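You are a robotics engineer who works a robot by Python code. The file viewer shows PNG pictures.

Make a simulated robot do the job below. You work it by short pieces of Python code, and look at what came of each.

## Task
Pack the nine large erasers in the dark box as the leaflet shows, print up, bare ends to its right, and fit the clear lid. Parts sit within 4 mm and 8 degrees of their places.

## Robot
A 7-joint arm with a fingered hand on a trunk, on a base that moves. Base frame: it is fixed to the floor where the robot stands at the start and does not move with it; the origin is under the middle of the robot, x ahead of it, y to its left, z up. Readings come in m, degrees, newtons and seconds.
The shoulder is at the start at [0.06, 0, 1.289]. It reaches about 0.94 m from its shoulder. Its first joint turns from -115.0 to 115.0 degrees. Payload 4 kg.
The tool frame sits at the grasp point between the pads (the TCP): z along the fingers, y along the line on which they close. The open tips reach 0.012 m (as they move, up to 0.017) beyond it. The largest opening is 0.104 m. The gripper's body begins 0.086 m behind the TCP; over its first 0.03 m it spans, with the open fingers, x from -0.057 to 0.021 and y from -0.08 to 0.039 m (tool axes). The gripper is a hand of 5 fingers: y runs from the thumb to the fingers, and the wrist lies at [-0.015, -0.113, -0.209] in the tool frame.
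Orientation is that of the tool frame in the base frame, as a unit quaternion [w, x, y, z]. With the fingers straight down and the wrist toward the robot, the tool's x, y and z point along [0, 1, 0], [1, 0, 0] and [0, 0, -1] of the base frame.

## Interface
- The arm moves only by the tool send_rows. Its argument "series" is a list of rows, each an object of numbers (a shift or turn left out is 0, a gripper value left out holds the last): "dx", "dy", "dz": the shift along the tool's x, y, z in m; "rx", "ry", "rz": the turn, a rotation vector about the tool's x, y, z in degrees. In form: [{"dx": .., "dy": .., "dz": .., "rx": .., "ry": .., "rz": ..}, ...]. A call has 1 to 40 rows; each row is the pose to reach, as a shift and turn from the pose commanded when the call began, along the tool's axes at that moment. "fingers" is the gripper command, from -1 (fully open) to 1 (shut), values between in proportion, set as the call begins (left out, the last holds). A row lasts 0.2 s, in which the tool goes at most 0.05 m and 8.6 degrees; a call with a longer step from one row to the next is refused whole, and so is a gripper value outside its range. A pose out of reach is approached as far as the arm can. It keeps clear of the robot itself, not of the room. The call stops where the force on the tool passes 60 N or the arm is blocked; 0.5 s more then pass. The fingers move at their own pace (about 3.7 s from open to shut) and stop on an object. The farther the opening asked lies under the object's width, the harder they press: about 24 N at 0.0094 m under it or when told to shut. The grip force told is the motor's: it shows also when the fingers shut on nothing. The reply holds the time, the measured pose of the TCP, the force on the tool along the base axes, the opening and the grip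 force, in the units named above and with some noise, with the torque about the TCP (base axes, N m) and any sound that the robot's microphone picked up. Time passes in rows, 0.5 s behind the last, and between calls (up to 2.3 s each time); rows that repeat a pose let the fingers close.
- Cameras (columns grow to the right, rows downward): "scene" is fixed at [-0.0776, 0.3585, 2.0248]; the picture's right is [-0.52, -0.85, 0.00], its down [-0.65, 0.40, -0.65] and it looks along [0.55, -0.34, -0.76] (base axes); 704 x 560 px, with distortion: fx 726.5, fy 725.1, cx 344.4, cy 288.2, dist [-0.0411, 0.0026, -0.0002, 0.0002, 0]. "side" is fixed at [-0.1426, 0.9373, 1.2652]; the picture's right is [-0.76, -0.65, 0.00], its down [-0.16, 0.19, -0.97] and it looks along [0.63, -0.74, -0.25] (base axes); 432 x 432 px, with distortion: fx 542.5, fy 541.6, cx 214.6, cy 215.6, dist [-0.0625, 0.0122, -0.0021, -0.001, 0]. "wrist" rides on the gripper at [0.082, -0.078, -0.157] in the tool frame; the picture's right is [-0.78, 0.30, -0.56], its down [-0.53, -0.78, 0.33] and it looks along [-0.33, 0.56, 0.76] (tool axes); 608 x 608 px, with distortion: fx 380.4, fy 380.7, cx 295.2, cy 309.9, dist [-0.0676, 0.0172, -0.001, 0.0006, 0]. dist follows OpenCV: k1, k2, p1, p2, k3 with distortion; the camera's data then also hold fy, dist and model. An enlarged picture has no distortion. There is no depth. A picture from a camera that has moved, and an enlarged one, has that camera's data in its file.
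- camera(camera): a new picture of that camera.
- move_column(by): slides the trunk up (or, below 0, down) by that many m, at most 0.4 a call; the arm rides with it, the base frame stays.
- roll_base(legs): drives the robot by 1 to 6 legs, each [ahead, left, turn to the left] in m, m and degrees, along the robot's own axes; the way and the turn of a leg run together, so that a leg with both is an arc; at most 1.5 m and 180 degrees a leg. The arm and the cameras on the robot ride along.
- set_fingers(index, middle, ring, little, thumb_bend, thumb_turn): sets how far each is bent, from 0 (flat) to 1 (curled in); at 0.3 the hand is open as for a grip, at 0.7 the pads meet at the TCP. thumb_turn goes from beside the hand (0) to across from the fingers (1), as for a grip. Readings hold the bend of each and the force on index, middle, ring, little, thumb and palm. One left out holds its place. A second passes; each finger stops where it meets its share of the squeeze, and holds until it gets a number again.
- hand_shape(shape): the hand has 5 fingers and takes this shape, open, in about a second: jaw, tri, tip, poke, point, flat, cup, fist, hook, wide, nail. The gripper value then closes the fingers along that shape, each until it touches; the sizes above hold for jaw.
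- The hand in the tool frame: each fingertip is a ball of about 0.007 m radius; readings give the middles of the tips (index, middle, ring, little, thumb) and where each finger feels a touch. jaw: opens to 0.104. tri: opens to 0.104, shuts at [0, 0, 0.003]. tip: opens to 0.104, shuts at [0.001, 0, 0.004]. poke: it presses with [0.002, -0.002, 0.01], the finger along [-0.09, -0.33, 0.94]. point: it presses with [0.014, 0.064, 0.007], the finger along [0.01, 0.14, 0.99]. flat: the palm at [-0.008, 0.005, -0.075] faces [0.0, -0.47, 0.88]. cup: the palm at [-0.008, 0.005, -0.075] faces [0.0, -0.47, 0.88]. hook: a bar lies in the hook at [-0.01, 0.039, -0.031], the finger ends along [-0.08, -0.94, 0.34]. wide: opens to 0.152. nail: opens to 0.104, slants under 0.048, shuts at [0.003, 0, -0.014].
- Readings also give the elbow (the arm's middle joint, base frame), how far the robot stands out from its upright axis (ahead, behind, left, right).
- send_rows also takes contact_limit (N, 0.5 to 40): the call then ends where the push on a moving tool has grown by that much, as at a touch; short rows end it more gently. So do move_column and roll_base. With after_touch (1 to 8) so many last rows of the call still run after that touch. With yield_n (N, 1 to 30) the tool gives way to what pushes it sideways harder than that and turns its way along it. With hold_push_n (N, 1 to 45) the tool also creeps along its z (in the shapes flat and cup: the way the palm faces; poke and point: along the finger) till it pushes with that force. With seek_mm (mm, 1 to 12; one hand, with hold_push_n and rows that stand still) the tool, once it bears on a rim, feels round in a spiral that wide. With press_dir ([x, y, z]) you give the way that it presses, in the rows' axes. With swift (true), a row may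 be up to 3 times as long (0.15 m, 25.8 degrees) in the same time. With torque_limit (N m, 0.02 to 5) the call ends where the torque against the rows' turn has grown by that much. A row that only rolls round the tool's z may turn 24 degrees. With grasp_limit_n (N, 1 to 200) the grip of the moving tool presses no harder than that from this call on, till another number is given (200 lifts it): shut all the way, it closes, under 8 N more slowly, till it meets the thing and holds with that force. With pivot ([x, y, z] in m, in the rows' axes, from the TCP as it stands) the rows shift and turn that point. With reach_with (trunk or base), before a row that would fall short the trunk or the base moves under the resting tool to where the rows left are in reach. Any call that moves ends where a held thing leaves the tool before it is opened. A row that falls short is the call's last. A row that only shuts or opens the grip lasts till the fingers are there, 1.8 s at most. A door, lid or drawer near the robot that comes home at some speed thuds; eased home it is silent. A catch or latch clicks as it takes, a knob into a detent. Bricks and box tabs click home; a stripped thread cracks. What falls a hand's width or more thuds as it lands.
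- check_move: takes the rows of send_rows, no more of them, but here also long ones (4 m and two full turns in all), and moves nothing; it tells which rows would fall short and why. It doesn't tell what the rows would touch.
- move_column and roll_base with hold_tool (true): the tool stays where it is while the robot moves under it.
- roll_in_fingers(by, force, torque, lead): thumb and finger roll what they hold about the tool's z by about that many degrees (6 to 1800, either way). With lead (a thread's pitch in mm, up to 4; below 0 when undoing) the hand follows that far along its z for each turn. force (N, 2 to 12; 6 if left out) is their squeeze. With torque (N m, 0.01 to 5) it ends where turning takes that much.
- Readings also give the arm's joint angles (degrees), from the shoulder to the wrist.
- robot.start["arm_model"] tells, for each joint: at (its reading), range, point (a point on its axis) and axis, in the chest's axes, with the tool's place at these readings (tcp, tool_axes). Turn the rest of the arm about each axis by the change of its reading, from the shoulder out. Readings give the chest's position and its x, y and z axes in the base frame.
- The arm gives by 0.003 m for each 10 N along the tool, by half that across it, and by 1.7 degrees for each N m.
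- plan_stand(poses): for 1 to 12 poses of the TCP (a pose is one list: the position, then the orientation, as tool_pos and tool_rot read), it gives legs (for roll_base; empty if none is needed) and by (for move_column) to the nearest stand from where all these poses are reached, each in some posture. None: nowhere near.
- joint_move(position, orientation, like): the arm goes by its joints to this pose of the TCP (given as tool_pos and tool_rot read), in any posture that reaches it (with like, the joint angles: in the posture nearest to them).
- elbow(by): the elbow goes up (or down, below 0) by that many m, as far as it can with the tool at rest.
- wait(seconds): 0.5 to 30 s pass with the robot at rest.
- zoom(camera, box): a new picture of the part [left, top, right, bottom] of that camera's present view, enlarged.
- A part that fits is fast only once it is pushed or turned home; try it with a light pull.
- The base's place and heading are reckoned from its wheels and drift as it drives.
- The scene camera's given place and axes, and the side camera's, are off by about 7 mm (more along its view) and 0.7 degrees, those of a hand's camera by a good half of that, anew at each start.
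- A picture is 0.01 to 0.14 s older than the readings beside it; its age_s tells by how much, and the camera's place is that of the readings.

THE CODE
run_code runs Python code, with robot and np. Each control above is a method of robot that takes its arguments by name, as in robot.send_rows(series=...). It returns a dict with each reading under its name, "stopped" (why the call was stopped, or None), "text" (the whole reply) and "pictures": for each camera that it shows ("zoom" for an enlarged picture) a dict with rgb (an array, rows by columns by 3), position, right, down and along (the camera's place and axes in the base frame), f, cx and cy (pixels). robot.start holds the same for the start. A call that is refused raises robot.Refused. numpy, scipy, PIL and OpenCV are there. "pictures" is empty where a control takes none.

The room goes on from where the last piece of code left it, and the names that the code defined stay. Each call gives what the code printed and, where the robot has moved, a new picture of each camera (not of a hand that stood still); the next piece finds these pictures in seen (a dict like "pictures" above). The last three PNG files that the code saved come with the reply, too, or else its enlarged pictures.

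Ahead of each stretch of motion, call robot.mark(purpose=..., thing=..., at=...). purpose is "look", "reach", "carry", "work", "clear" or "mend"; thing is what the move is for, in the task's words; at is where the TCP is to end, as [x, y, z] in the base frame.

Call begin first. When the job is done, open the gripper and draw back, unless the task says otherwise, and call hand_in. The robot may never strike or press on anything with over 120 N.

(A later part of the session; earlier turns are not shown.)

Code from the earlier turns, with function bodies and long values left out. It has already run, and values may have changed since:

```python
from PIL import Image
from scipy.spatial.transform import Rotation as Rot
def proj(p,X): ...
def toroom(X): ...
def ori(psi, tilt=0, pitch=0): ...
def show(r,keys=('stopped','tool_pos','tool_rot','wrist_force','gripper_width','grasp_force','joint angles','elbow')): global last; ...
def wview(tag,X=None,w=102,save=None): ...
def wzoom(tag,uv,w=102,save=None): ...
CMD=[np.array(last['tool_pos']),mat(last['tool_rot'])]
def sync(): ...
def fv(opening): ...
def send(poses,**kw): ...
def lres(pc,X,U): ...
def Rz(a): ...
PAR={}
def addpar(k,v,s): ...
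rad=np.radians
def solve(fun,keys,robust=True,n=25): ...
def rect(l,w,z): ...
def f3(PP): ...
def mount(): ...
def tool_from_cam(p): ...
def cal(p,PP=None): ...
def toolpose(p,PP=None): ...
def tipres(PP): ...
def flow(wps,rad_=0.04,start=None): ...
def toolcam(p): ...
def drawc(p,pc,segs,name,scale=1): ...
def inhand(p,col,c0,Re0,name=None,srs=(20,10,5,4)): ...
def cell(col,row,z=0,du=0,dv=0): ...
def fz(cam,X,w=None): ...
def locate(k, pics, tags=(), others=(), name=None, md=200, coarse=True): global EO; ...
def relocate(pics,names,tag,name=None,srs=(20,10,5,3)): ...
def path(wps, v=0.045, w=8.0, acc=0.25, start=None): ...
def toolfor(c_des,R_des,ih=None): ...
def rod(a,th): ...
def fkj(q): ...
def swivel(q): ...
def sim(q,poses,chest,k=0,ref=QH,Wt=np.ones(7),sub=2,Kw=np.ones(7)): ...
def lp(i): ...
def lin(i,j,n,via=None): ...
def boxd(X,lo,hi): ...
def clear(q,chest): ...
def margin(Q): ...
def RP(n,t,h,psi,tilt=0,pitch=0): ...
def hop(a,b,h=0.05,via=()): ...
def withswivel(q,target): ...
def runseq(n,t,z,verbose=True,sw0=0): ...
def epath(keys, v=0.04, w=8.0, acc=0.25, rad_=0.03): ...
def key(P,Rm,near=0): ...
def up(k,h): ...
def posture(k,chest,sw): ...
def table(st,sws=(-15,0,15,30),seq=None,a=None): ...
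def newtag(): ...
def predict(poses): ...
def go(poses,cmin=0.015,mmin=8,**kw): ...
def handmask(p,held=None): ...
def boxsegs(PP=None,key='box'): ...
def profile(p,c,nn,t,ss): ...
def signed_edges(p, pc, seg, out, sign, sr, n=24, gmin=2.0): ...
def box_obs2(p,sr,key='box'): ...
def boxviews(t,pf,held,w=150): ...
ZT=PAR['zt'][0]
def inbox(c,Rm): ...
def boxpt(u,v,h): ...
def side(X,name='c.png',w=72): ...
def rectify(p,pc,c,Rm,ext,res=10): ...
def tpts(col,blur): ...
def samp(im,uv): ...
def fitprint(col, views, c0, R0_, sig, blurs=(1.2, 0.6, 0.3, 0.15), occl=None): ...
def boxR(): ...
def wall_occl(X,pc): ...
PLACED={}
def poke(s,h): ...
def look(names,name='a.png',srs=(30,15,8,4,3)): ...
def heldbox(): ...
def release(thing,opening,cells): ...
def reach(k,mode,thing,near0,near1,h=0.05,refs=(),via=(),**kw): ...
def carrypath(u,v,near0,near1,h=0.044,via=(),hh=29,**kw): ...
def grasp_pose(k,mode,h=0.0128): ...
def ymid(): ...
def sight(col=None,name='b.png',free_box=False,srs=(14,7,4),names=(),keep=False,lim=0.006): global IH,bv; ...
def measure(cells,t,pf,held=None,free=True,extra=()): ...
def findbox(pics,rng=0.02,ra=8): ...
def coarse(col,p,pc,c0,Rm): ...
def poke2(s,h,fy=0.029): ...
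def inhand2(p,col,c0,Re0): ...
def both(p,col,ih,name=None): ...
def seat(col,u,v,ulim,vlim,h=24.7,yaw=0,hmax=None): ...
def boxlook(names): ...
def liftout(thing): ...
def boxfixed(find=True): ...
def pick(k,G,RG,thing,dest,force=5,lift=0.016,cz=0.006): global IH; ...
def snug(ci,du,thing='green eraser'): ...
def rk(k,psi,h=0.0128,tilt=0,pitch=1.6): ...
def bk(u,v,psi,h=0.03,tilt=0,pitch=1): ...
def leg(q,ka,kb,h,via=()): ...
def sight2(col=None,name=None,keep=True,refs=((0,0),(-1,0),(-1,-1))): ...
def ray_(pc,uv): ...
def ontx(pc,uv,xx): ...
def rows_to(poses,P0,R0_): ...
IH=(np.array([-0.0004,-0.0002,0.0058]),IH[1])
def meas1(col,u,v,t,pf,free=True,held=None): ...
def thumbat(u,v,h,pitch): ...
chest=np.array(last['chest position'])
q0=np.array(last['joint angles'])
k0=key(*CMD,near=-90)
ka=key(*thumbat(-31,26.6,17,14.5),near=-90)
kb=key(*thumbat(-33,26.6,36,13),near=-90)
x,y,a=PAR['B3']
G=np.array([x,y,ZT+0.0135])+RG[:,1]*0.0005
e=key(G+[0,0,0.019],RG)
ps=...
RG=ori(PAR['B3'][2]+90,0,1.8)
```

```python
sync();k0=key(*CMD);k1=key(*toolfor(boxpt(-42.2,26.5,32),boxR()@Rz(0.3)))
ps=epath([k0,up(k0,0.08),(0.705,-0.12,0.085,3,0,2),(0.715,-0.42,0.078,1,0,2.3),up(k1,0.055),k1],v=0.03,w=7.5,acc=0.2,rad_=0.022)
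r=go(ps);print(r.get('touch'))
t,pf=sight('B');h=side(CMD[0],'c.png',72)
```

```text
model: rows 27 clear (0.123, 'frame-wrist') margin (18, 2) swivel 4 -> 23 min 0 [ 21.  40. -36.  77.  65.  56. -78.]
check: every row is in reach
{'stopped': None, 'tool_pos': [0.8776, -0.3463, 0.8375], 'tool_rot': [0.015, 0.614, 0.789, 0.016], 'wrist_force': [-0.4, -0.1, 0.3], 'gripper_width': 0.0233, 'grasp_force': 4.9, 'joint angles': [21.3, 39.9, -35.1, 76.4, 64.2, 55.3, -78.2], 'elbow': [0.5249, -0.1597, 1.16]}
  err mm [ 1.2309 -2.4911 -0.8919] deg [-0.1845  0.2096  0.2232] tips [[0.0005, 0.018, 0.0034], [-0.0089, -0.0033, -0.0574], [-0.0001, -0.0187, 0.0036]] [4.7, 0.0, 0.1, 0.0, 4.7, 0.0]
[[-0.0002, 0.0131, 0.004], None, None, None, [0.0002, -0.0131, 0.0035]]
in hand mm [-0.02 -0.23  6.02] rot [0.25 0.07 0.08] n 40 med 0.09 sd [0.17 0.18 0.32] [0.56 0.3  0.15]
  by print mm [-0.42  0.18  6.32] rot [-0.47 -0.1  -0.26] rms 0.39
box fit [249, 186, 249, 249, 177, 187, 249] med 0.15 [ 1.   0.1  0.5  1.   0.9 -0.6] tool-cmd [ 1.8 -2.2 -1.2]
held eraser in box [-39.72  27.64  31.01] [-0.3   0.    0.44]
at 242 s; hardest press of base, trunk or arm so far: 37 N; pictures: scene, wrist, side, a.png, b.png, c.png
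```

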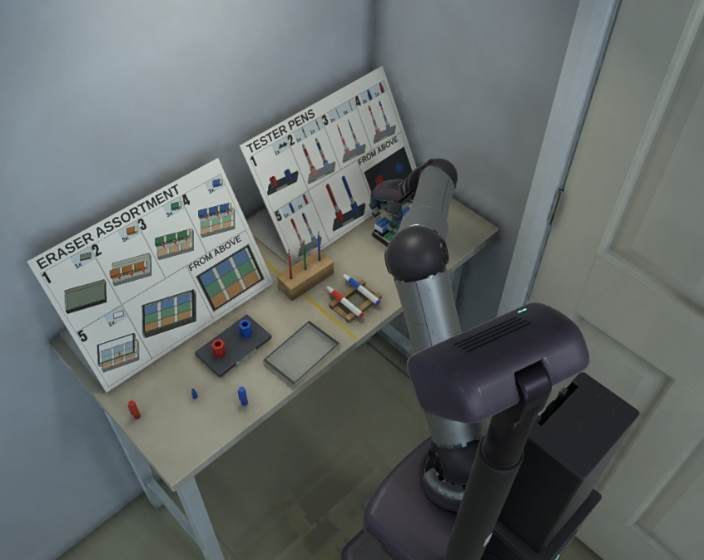

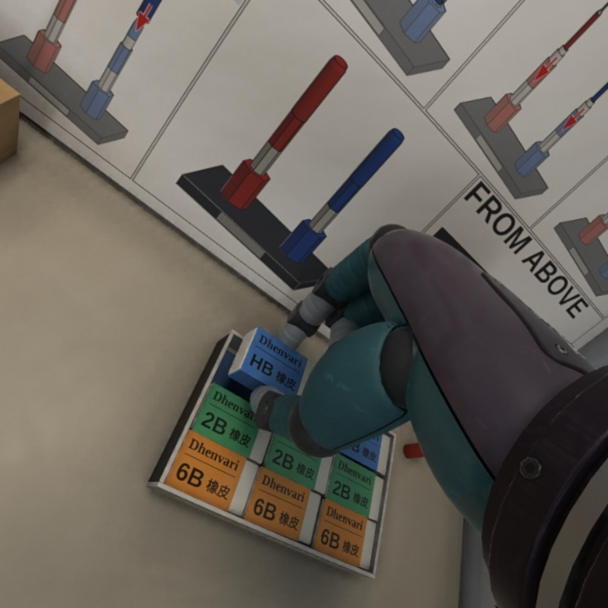

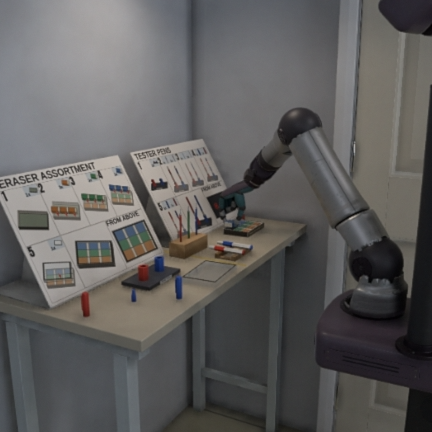

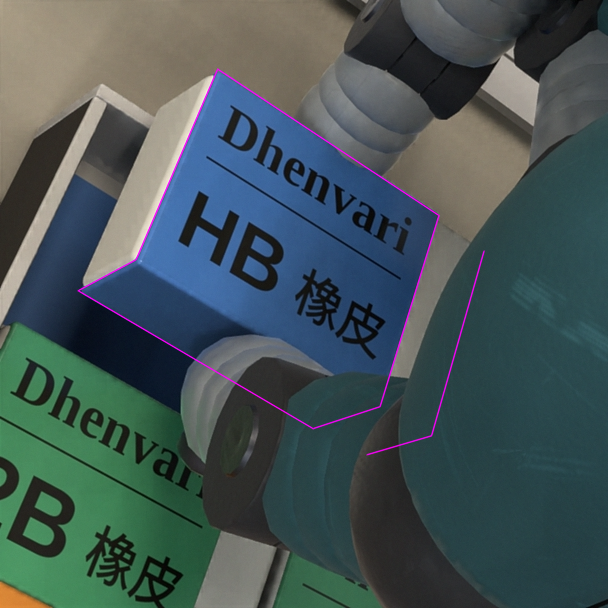

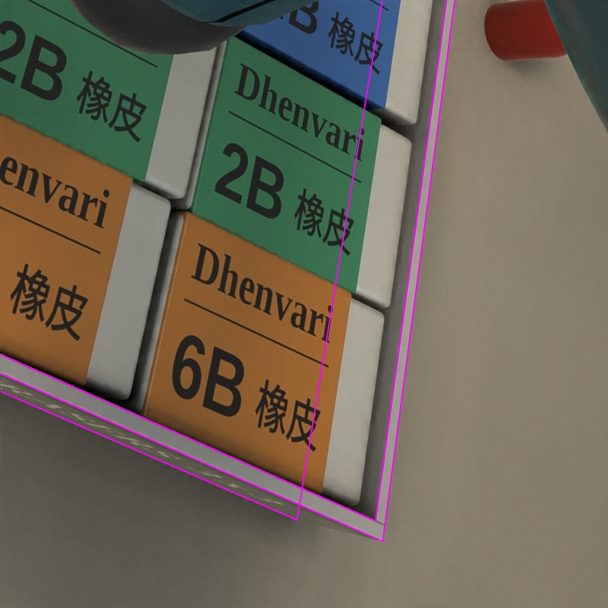

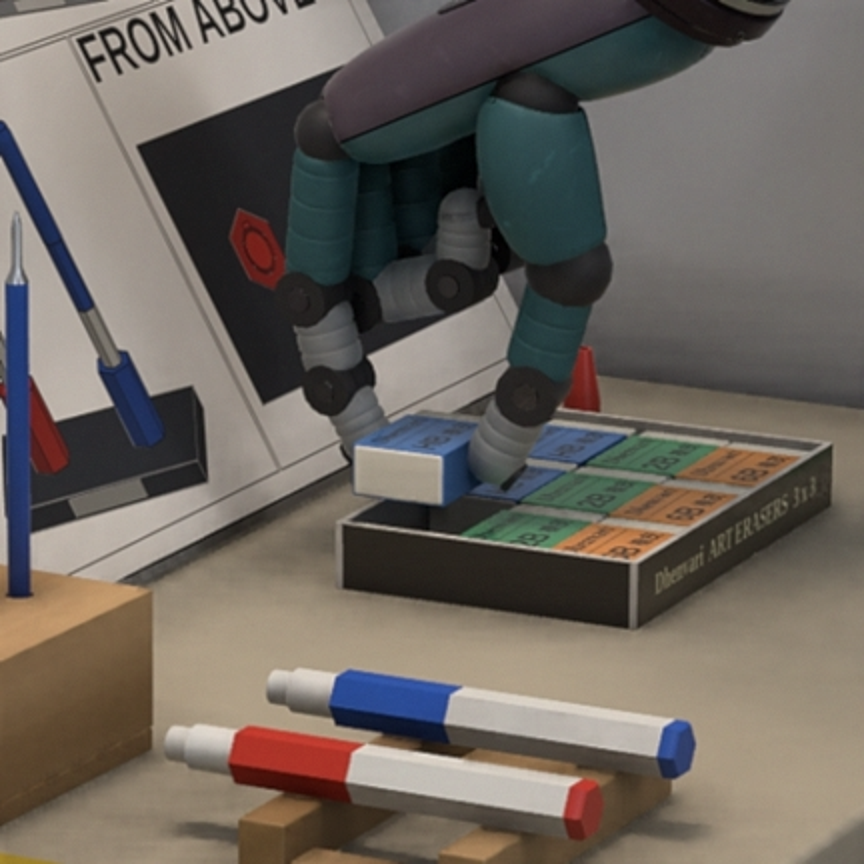

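```python
measure([(-1,0),(0,0),(1,0),(-1,-1),(0,-1),(1,-1)],t,pf,held=IH,free=False)
ok=seat('B',-42.1,26.4,(-42.9,-41.2),(25.7,27.1),h=24.6,yaw=0.3);print(ok)
h=side(CMD[0],'c.png',72)
a=wzoom(t,(255,380),160);Image.fromarray(np.clip(a['rgb']*1.6,0,255).astype(np.uint8)).save('a.png')
```

```text
(-1, 0) [-42.37  -1.4    9.1 ] [ 0.   -0.    0.37] rms 0.73 match 0.92
(0, 0) [ 0.69 -1.08  9.1 ] [0.  0.  1.2] rms 0.44 match 0.7
(1, 0) [43.33 -1.28  9.1 ] [0.   0.   0.66] rms 0.5 match 0.88
(-1, -1) [-43.38 -27.6    9.1 ] [-0.    0.    0.27] rms 0.4 match 0.98
(0, -1) [ -0.97 -27.28   9.1 ] [-0.    0.    1.11] rms 0.53 match 0.83
(1, -1) [ 42.69 -27.47   9.1 ] [0.   0.   0.61] rms 0.47 match 0.9
{'stopped': None, 'tool_pos': [0.8725, -0.3417, 0.8301], 'tool_rot': [0.017, 0.615, 0.788, 0.021], 'wrist_force': [-0.1, -0.1, 0.3], 'gripper_width': 0.0233, 'grasp_force': 5.6, 'joint angles': [21.2, 39.2, -34.3, 78.7, 65.3, 53.8, -80.1], 'elbow': [0.5224, -0.1551, 1.1588]}
  err mm [-3.89    2.2703 -0.7238] deg [ 0.1375 -0.307   0.1154] tips [[0.0005, 0.018, 0.0034], [-0.0089, -0.0033, -0.0574], [0.0003, -0.0175, 0.0032]] [4.8, 0.0, 0.1, 0.0, 4.7, 0.0]
  by print mm [-0.32  0.22  6.3 ] rot [-0.06  2.74 -0.04] rms 0.49
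box fit [247, 48, 247, 247, 179, 125, 179] med 0.17 [ 1.4 -0.3  0.2 -0.1  1.4  0.1] tool-cmd [-2.1  2.1 -0.4]
held eraser in box [-44.59  24.83  24.2 ] [0.28 0.   0.44]
{'stopped': None, 'tool_pos': [0.8756, -0.3441, 0.831], 'tool_rot': [0.013, 0.619, 0.785, 0.016], 'wrist_force': [0.5, -0.3, 0.2], 'gripper_width': 0.0233, 'grasp_force': 5.0, 'joint angles': [21.1, 39.8, -34.7, 77.5, 64.5, 54.2, -78.5], 'elbow': [0.5268, -0.1562, 1.1577]}
  err mm [-0.3694 -0.542   0.1762] deg [-0.018   0.4099 -0.4579] tips [[0.0005, 0.018, 0.0034], [-0.0089, -0.0033, -0.0574], [-0.0002, -0.0196, 0.0026]] [4.7, 0.0, 0.0, 0.0, 4.7, 0.0]
  by print mm [-0.43  0.17  6.29] rot [-0.21  0.03 -0.2 ] rms 0.39
box fit [243, 243, 243, 243, 169, 184, 65] med 0.19 [ 0.9  0.1 -0.5  0.9  0.2  2.1] tool-cmd [ 0.6 -0.4 -0.3]
held eraser in box [-42.08  26.49  24.33] [-0.4   0.04 -0.03]
True
at 243 s; hardest press of base, trunk or arm so far: 37 N; pictures: scene, wrist, side, c.png, a.png
```

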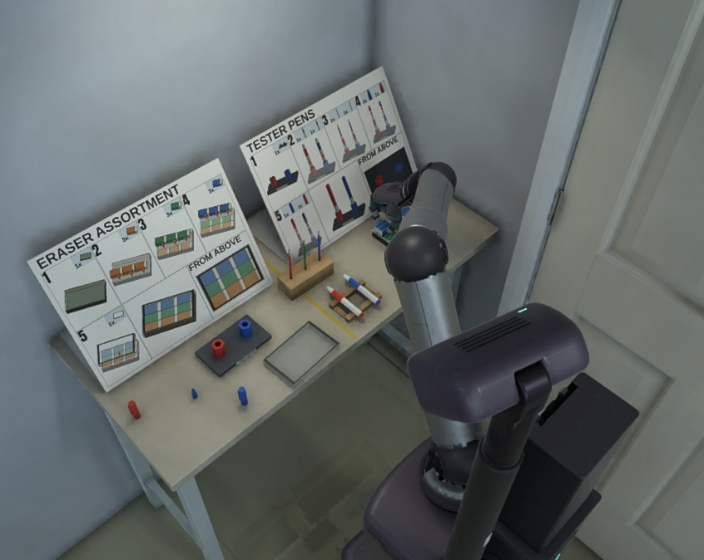

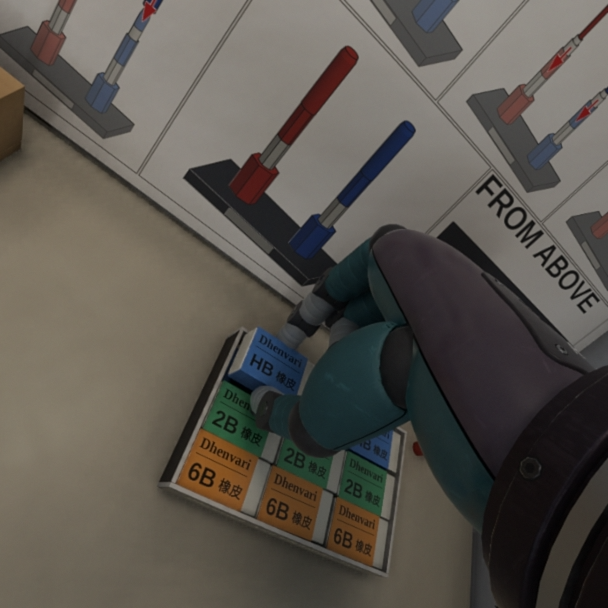

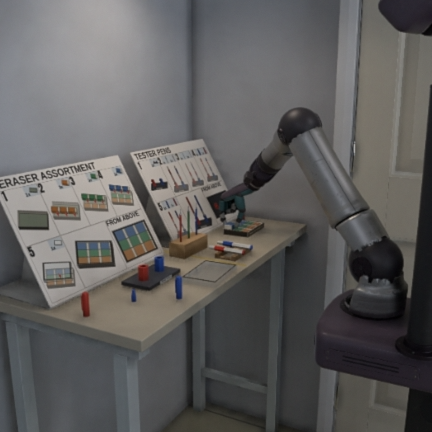

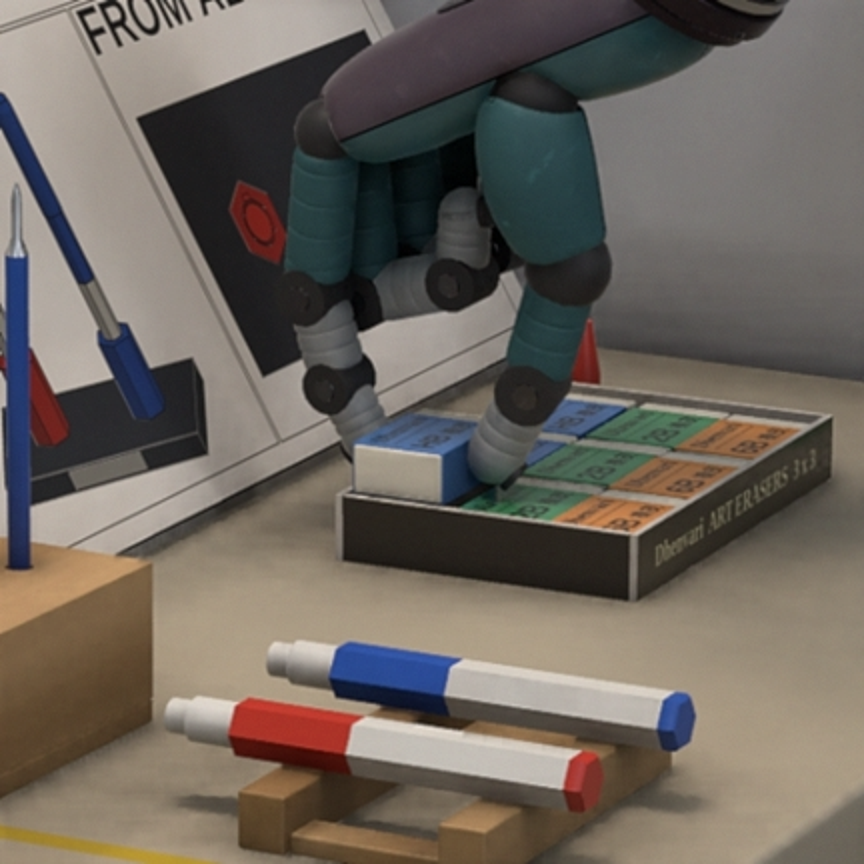

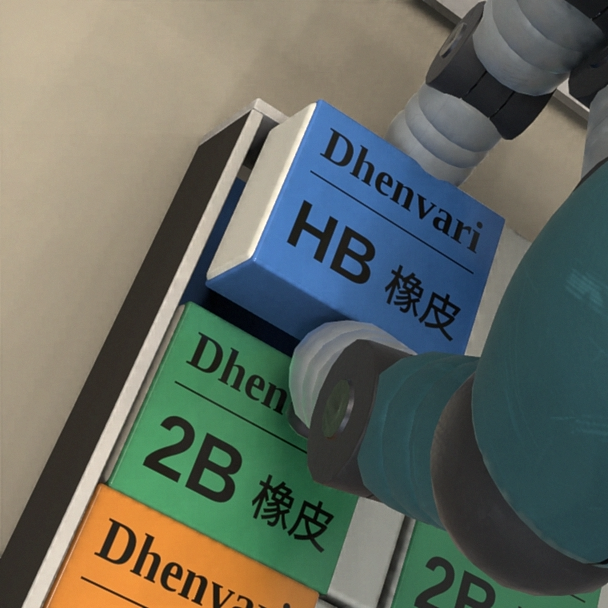

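```python
t,pf=release('blue eraser',0.031,[(-1,1)])
h=side(CMD[0],'c.png',72)
```

```text
{'stopped': None, 'tool_pos': [0.8755, -0.3442, 0.8312], 'tool_rot': [0.013, 0.618, 0.786, 0.015], 'wrist_force': [-0.1, -0.2, 0.6], 'gripper_width': 0.0319, 'grasp_force': 0.2, 'joint angles': [21.1, 39.8, -34.8, 77.5, 64.4, 54.2, -78.5], 'elbow': [0.5268, -0.1562, 1.1577]}
  err mm [-1.0281 -0.234   0.6477] deg [-0.0583  0.0782  0.0348] tips [[0.0012, 0.0235, 0.0043], [-0.0085, -0.0033, -0.0493], [0.0, -0.0236, 0.0035]] [0.0, 0.0, 0.1, 0.1, 0.0, 0.0]
box fit [266, 266, 266, 266, 176, 266, 266] med 0.19 [ 0.8  0.1 -0.2  3.2 -0.2  0.5] tool-cmd [-0.2 -0.2  0.5]
(-1, 1) [-42.09  26.71   9.11] [0.03 0.23 0.83] rms 0.58 match 0.88
at 244 s; hardest press of base, trunk or arm so far: 37 N; pictures: scene, wrist, side, a.png, c.png
```

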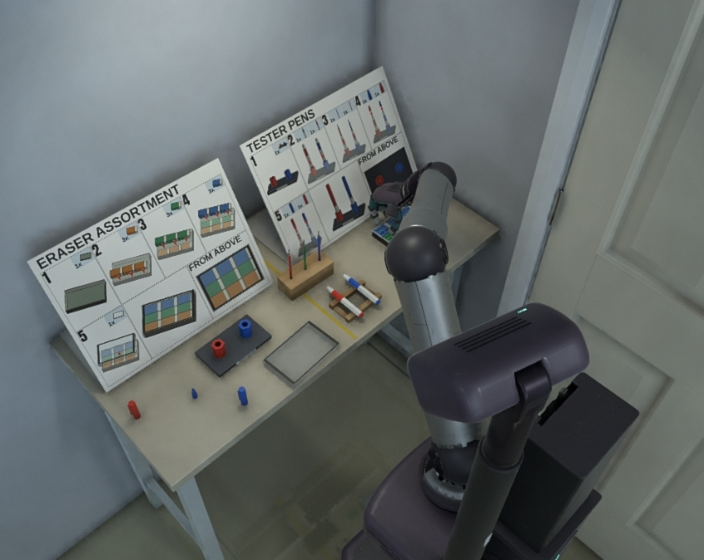

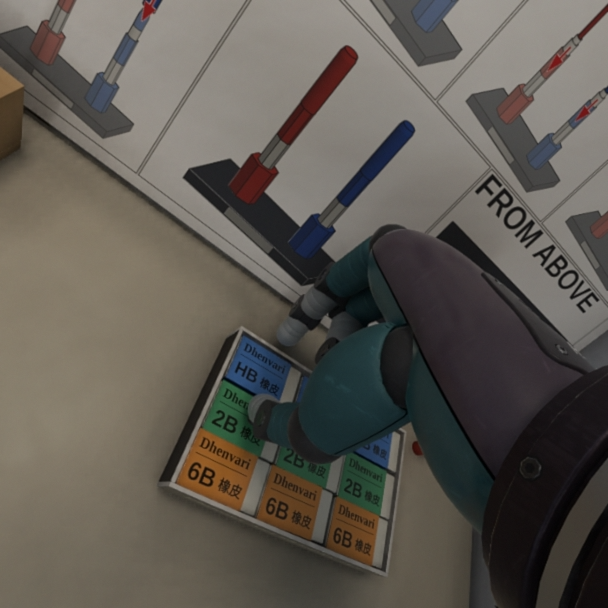

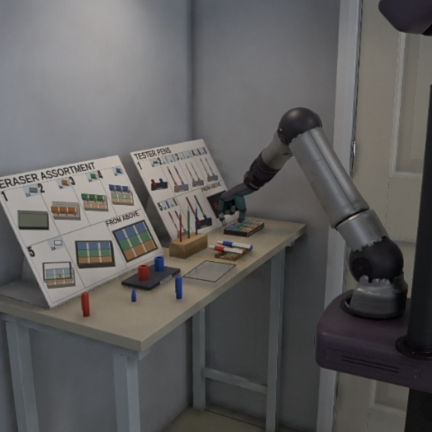

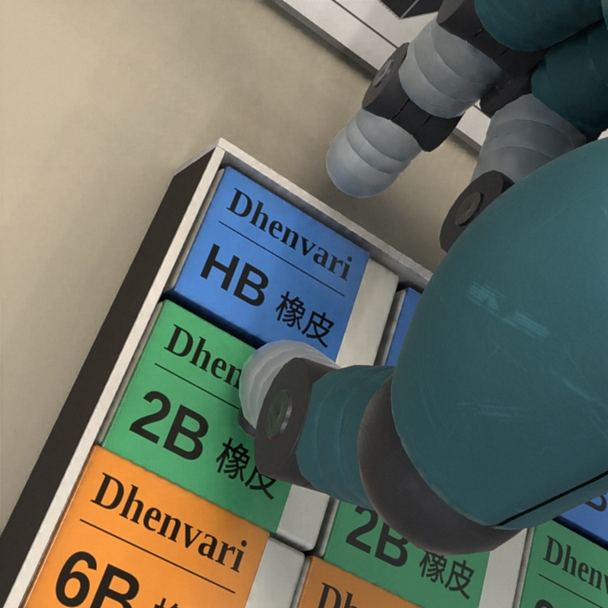

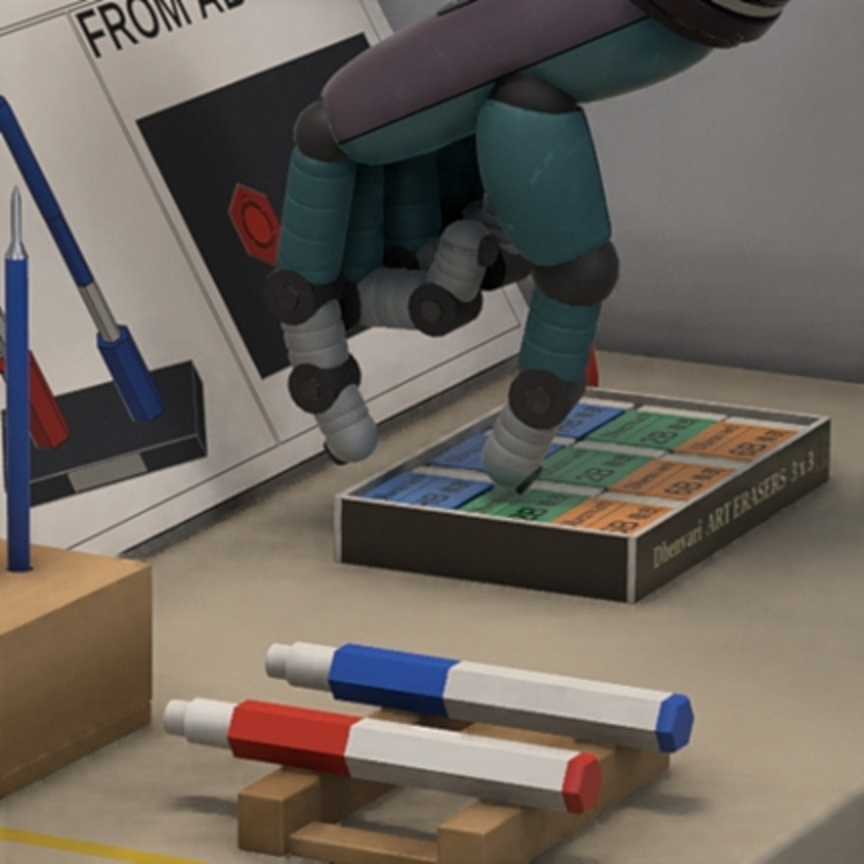

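```python
print({k:PAR[k] for k in PAR if k.startswith('l')})
X=np.r_[PAR['lid'][:2],ZT+0.007];l1=fz('scene',X,118);l2=fz('side',X,72)
Image.fromarray(l1['rgb']).resize((1408,1126),Image.BICUBIC).save('a.png');Image.fromarray(l2['rgb']).resize((1296,1296),Image.BICUBIC).save('b.png')
q=robot.zoom(camera='side',box=[15,225,105,315])['pictures']['zoom'];Image.fromarray(q['rgb']).resize((864,864),Image.BICUBIC).save('c.png')
```

```text
{'lid': array([  0.6762,  -0.0121, -73.407 ]), 'ldim': array([0.1346, 0.0866, 0.0134, 0.1227, 0.0808])}
at 244 s; hardest press of base, trunk or arm so far: 37 N; pictures: a.png, b.png, c.png
```

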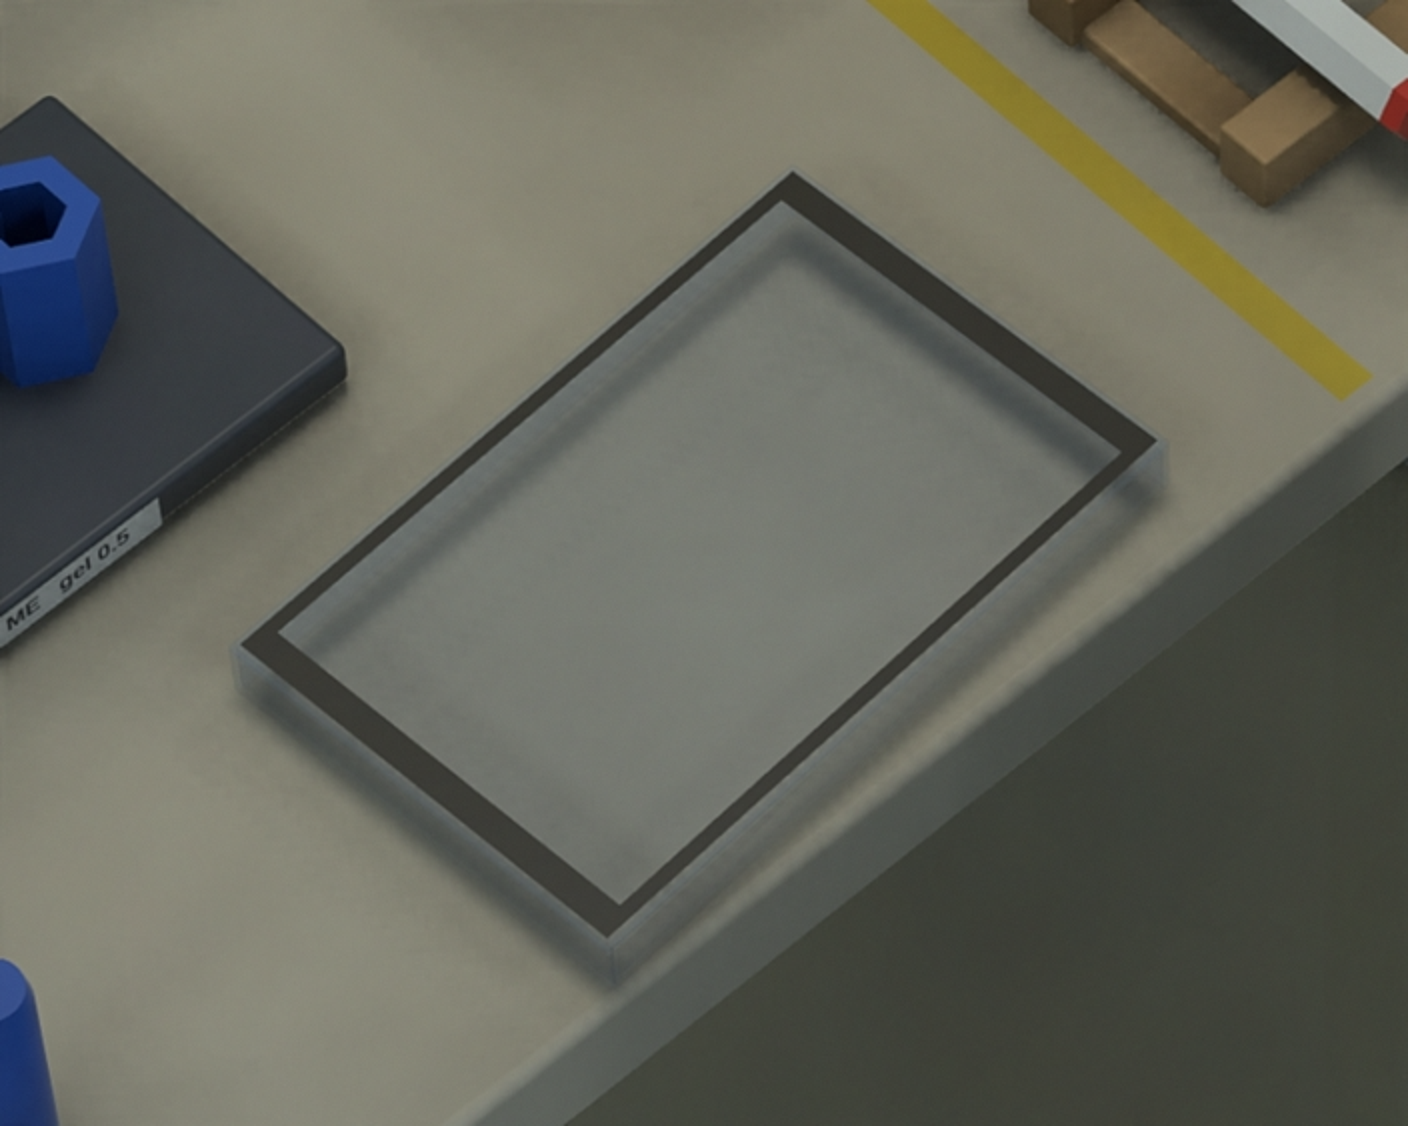

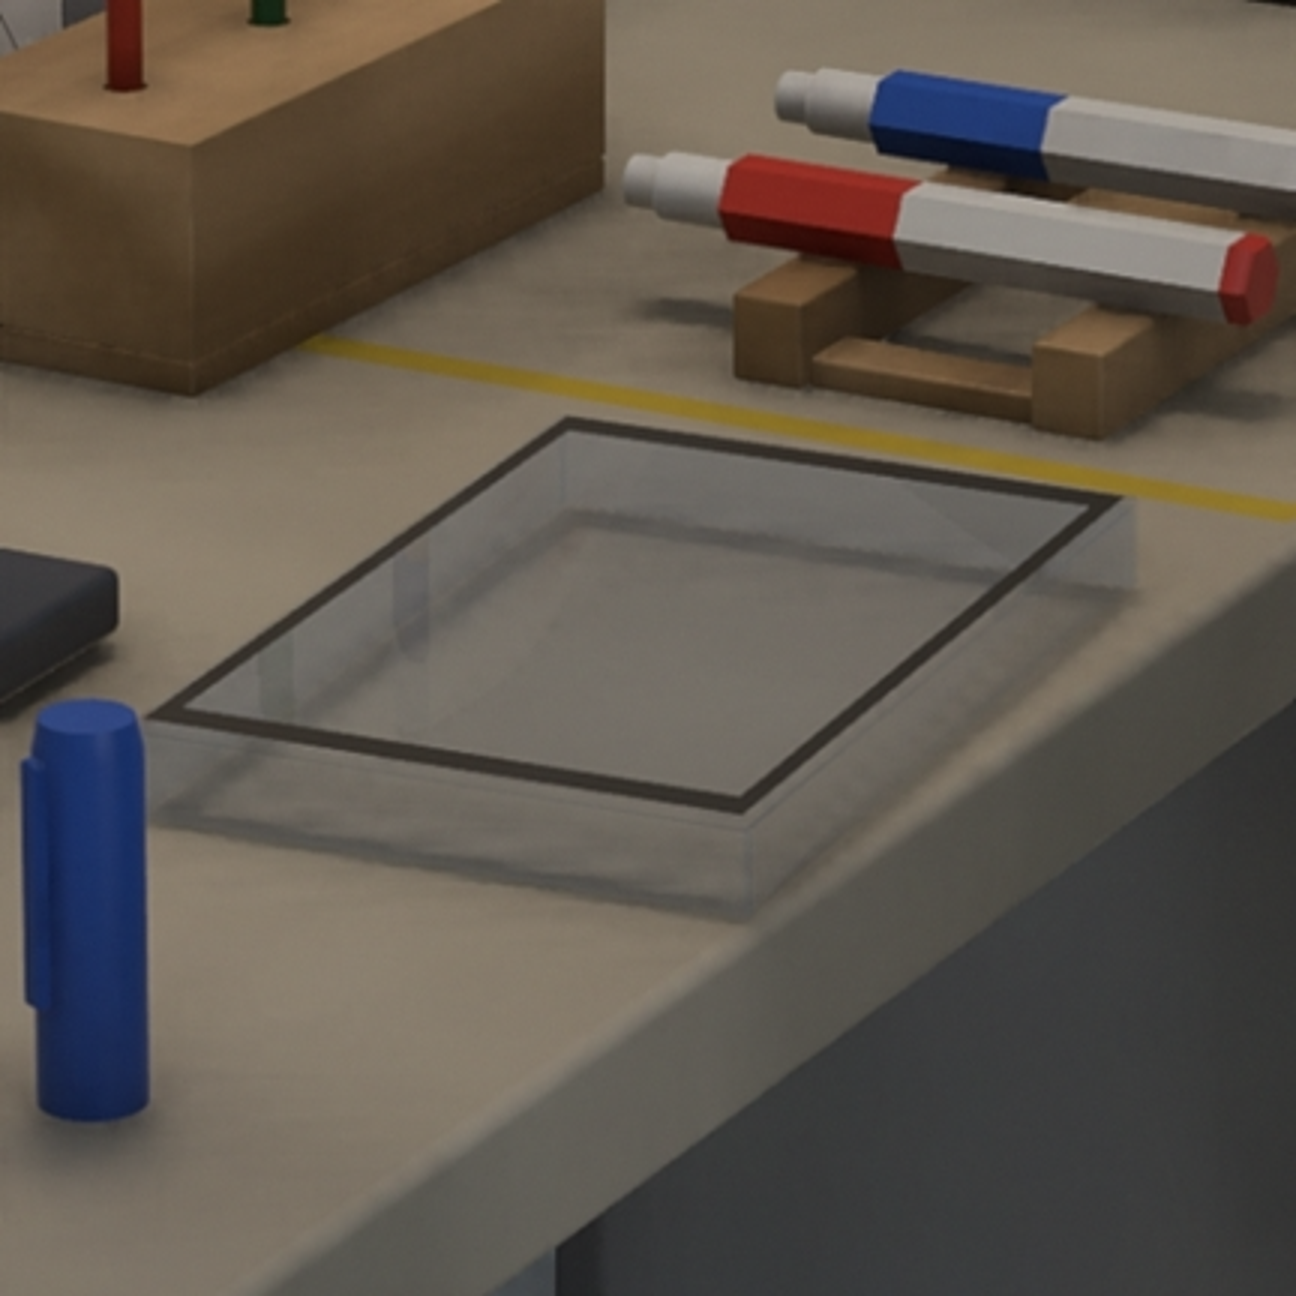

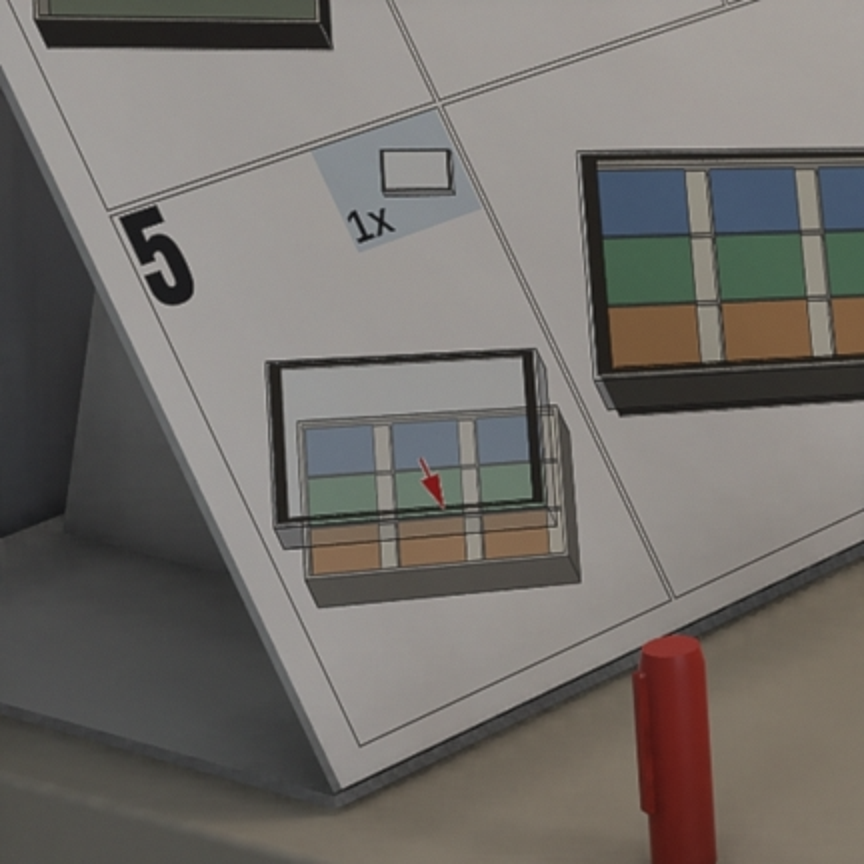

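```python
x,_=inbox(*CMD);Rm=CMD[1]
r=send([(boxpt(x[0],x[1],x[2]+4),Rm),(boxpt(x[0],x[1]-1,x[2]+14),Rm)])
xl,yl,al=PAR['lid'];RG=ori(al+90,0,0.8);G=np.array([xl,yl,ZT+0.012])+RG[:,1]*0.0005
robot.mark(purpose='reach',thing='clear lid',at=list(map(float,G)))
k0=key(*CMD);e=key(G+[0,0,0.030],RG)
ps=epath([k0,(0.745,-0.49,0.072,1,0,1.5),(0.705,-0.41,0.075,1,0,1),(0.665,-0.22,0.07,3,0,1),e],v=0.035,w=8,acc=0.25,rad_=0.03)
r=go(ps,fingers=-1)
r=robot.hand_shape(shape='tri');show(r);print(r['fingertips'],swivel(r['joint angles']))
boxfixed()
q=fz('scene',boxpt(0,0,10),118);Image.fromarray(q['rgb']).save('a.png');h=side(G+[0,0,0.03],'c.png',90)
```

```text
{'stopped': None, 'tool_pos': [0.8753, -0.3431, 0.8444], 'tool_rot': [0.013, 0.618, 0.786, 0.015], 'wrist_force': [-0.2, -0.5, -1.1], 'gripper_width': 0.0319, 'grasp_force': 0.0, 'joint angles': [20.7, 38.7, -35.3, 76.8, 63.0, 55.3, -76.7], 'elbow': [0.5169, -0.1545, 1.162]}
  err mm [-0.0943  1.2564 -0.6434] deg [-0.1285  0.0665  0.0636] tips [[0.0012, 0.0235, 0.0043], [-0.0093, -0.0042, -0.0478], [0.0, -0.0236, 0.0035]] [0.0, 0.0, 0.0, 0.0, 0.0, 0.1]
model: rows 15 clear (0.121, 'frame-wrist') margin (13, 2) swivel 22 -> -1 min -2 [-22.  -4. -21. 126.   1.  20.  -4.]
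check: every row is in reach
{'stopped': None, 'tool_pos': [0.6772, -0.0125, 0.8387], 'tool_rot': [0.008, 0.598, 0.802, 0.007], 'wrist_force': [0.4, 0.4, 0.1], 'gripper_width': 0.1037, 'grasp_force': 0.1, 'joint angles': [-19.4, -3.5, -18.2, 126.7, 1.3, 18.4, -3.7], 'elbow': [0.2851, -0.1361, 1.2357]}
  err mm [ 0.4724 -0.5793 -3.3684] deg [-0.1332 -0.4472 -0.0139] tips [[0.0016, 0.0582, 0.0018], [-0.0097, -0.0036, -0.0466], [-0.0005, -0.0606, 0.0026]] [0.0, 0.1, 0.1, 0.0, 0.0, 0.1]
{'stopped': None, 'tool_pos': [0.6772, -0.0126, 0.8387], 'tool_rot': [0.008, 0.598, 0.802, 0.007], 'wrist_force': [0.2, -1.0, 0.4], 'gripper_width': 0.0996, 'grasp_force': 0.1, 'joint angles': [-19.4, -3.5, -18.2, 126.7, 1.3, 18.4, -3.7], 'elbow': [0.2851, -0.1361, 1.2357]}
[[0.0082, 0.0554, 0.0047], [-0.0096, 0.051, 0.0035], [-0.0254, -0.0066, -0.0564], [-0.037, -0.0086, -0.0621], [-0.0005, -0.0606, 0.0026]] -1.1865389661431884
findbox [ 0.     -0.0003  0.25  ] 0.59
box [  0.8606  -0.3911 -76.6088] [-0.0002  0.0001  0.0067] 274 0.33
at 251 s; hardest press of base, trunk or arm so far: 37 N; pictures: scene, wrist, side, a.png, c.png
```

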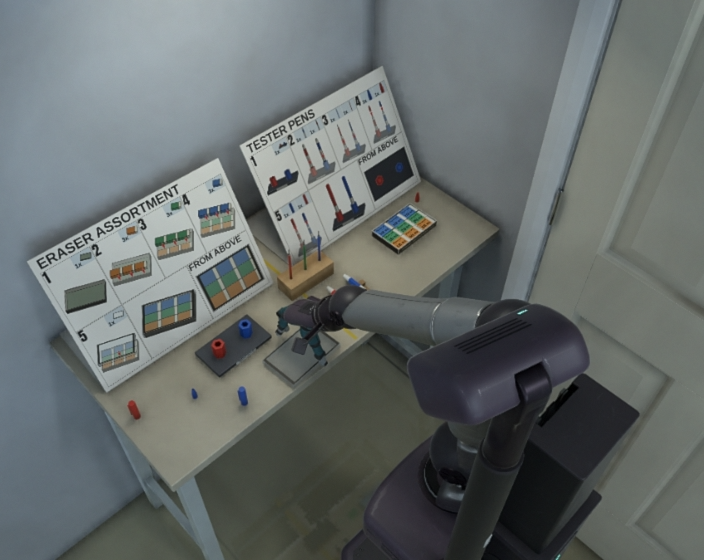

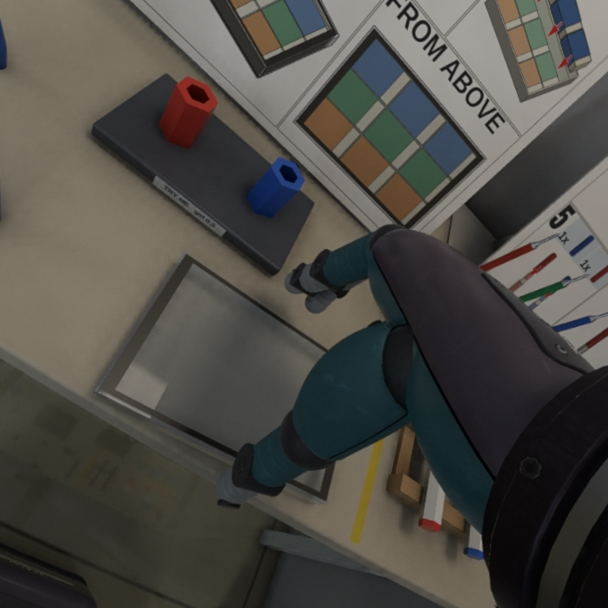

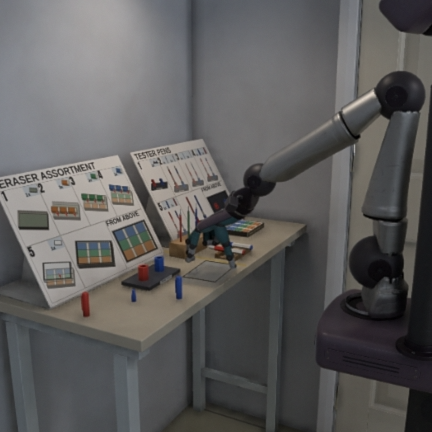

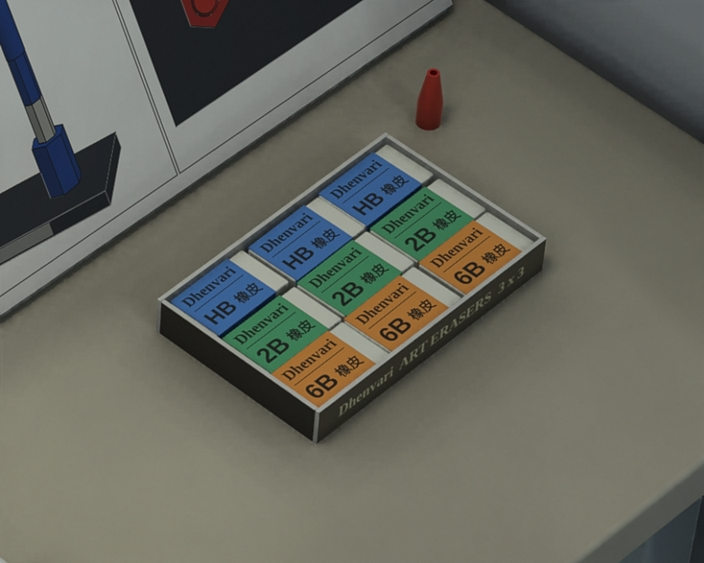

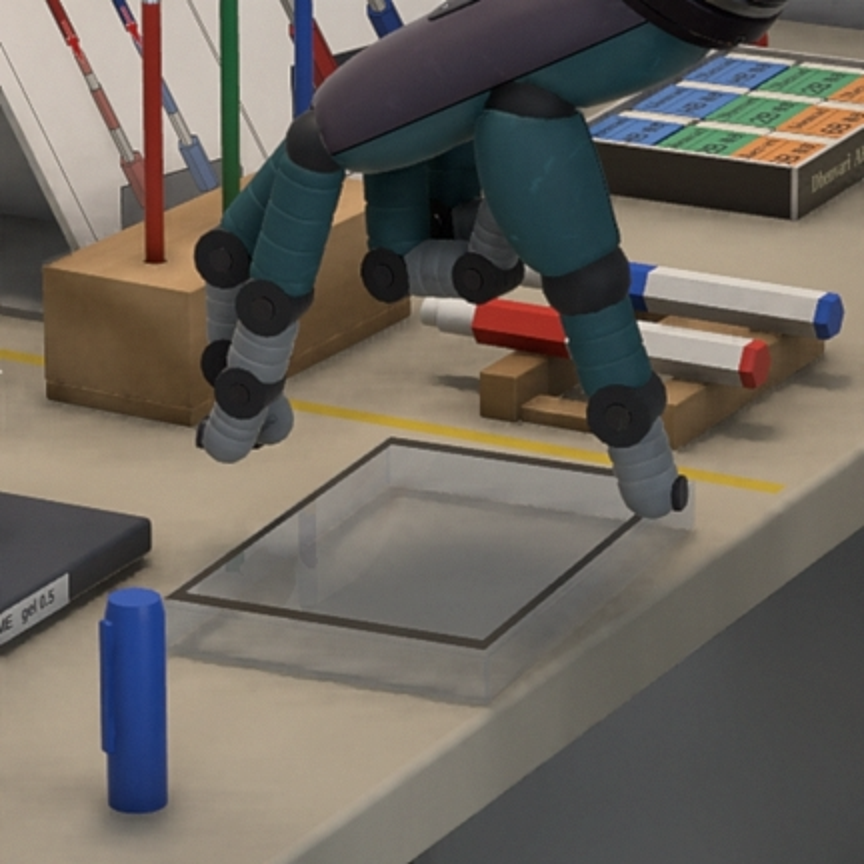

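```python
def lidmodel(PP=None):
    l,w,h,li,wi=(PP or PAR)['ldim'];return np.concatenate([rect(l,w,0),rect(li,wi,0)])
def lidviews(t,pf,c,Rl,w=130):
    pf['mask']=handmask(pf);sg=lidmodel()[:4]@Rl.T+c;X=np.concatenate([s[0]+(s[1]-s[0])*np.linspace(0,1,25)[:,None] for s in sg]);uv=proj(toolcam(pf),X)
    uv=uv[(uv.min(1)>5)&(uv.max(1)<603)];uv=uv[pf['mask'][uv[:,1].astype(int),uv[:,0].astype(int)]==0];out=[]
    while len(uv)>1 and len(out)<6:
        d=np.abs(uv[:,None]-uv[None]).max(2)<w*0.38;i=d.sum(1).argmax();cc=(uv[d[i]].min(0)+uv[d[i]].max(0))/2
        p=wzoom(t,cc,w);p['cam']='wrist';p['mask']=handmask(p);out.append(p);uv=uv[~d[i]]
    return out
def lid_obs2(p,pc,c,Rl,sr):
    sg=lidmodel()@Rl.T+c;I=[];U=[]
    for i in range(8):
        out=sg[i].mean(0)-c;out/=np.linalg.norm(out)
        u=signed_edges(p,pc,sg[i],out,1 if i<4 else -1,sr,n=(24 if i%2==0 else 36));I+=[i]*len(u);U+=u
    return np.array(I,int),np.array(U).reshape(-1,2)
def lidinhand(c0,R0_,srs=(16,8,4,3),name=None,t=None,pf=None,freedim=False):
    global lv
    if t is None: t=newtag();pf=wview(t)
    lv=lidviews(t,pf,c0,R0_);addpar('lh',np.zeros(6),[.003]*3+[rad(3)]*3)
    pose=lambda PP:(c0+PP['lh'][:3],Rot.from_rotvec(PP['lh'][3:]).as_matrix()@R0_)
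    pcs=[toolcam(p) for p in lv]
    for sr in srs:
        O=[(pc,*lid_obs2(p,pc,*pose(PAR),sr)) for p,pc in zip(lv,pcs)]
        def f(PP):
            c,Rl=pose(PP);sg=lidmodel(PP)@Rl.T+c;return np.concatenate([lres(pc,sg[I],U) for pc,I,U in O if len(I)])/max(0.7,sr/4)
        r,sd_=solve(f,['lh']+(['ldim'] if freedim else []),n=6)
    c,Rl=pose(PAR);print('lid in tool',(c*1000).round(2),'rot',np.degrees(PAR['lh'][3:]).round(2),'n',np.bincount(np.concatenate([I for _,I,_ in O]),minlength=8),'med',np.median(np.abs(r)).round(2),'sd',(sd_['lh'][:3]*1000).round(2))
    if name: drawc(pf,toolcam(pf),lidmodel()@Rl.T+c,name,scale=2)
    return c,Rl
sync();cl=np.array([xl,yl,ZT+0.0134]);Rl=Rz(al)
LH=lidinhand(CMD[1].T@(cl-CMD[0]),CMD[1].T@Rl,name='a.png')
print(np.degrees(Rot.from_matrix(CMD[1]@LH[1]@Rl.T).as_rotvec()))
q=wzoom(newtag(),(125,390),102);Image.fromarray(np.clip(q['rgb']*1.7,0,255).astype(np.uint8)).resize((1216,1216),Image.BICUBIC).save('b.png')
h=side(G+[0,0,0.03],'c.png',90)
```

```text
lid in tool [ 1.09 -0.95 24.78] rot [ 0.14 -0.09 -0.05] n [37 31  2 50 46 29  0 50] med 0.23 sd [0.01 0.03 0.08]
[-0.1322  0.1116  0.0506]
at 251 s; hardest press of base, trunk or arm so far: 37 N; pictures: a.png, b.png, c.png
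```

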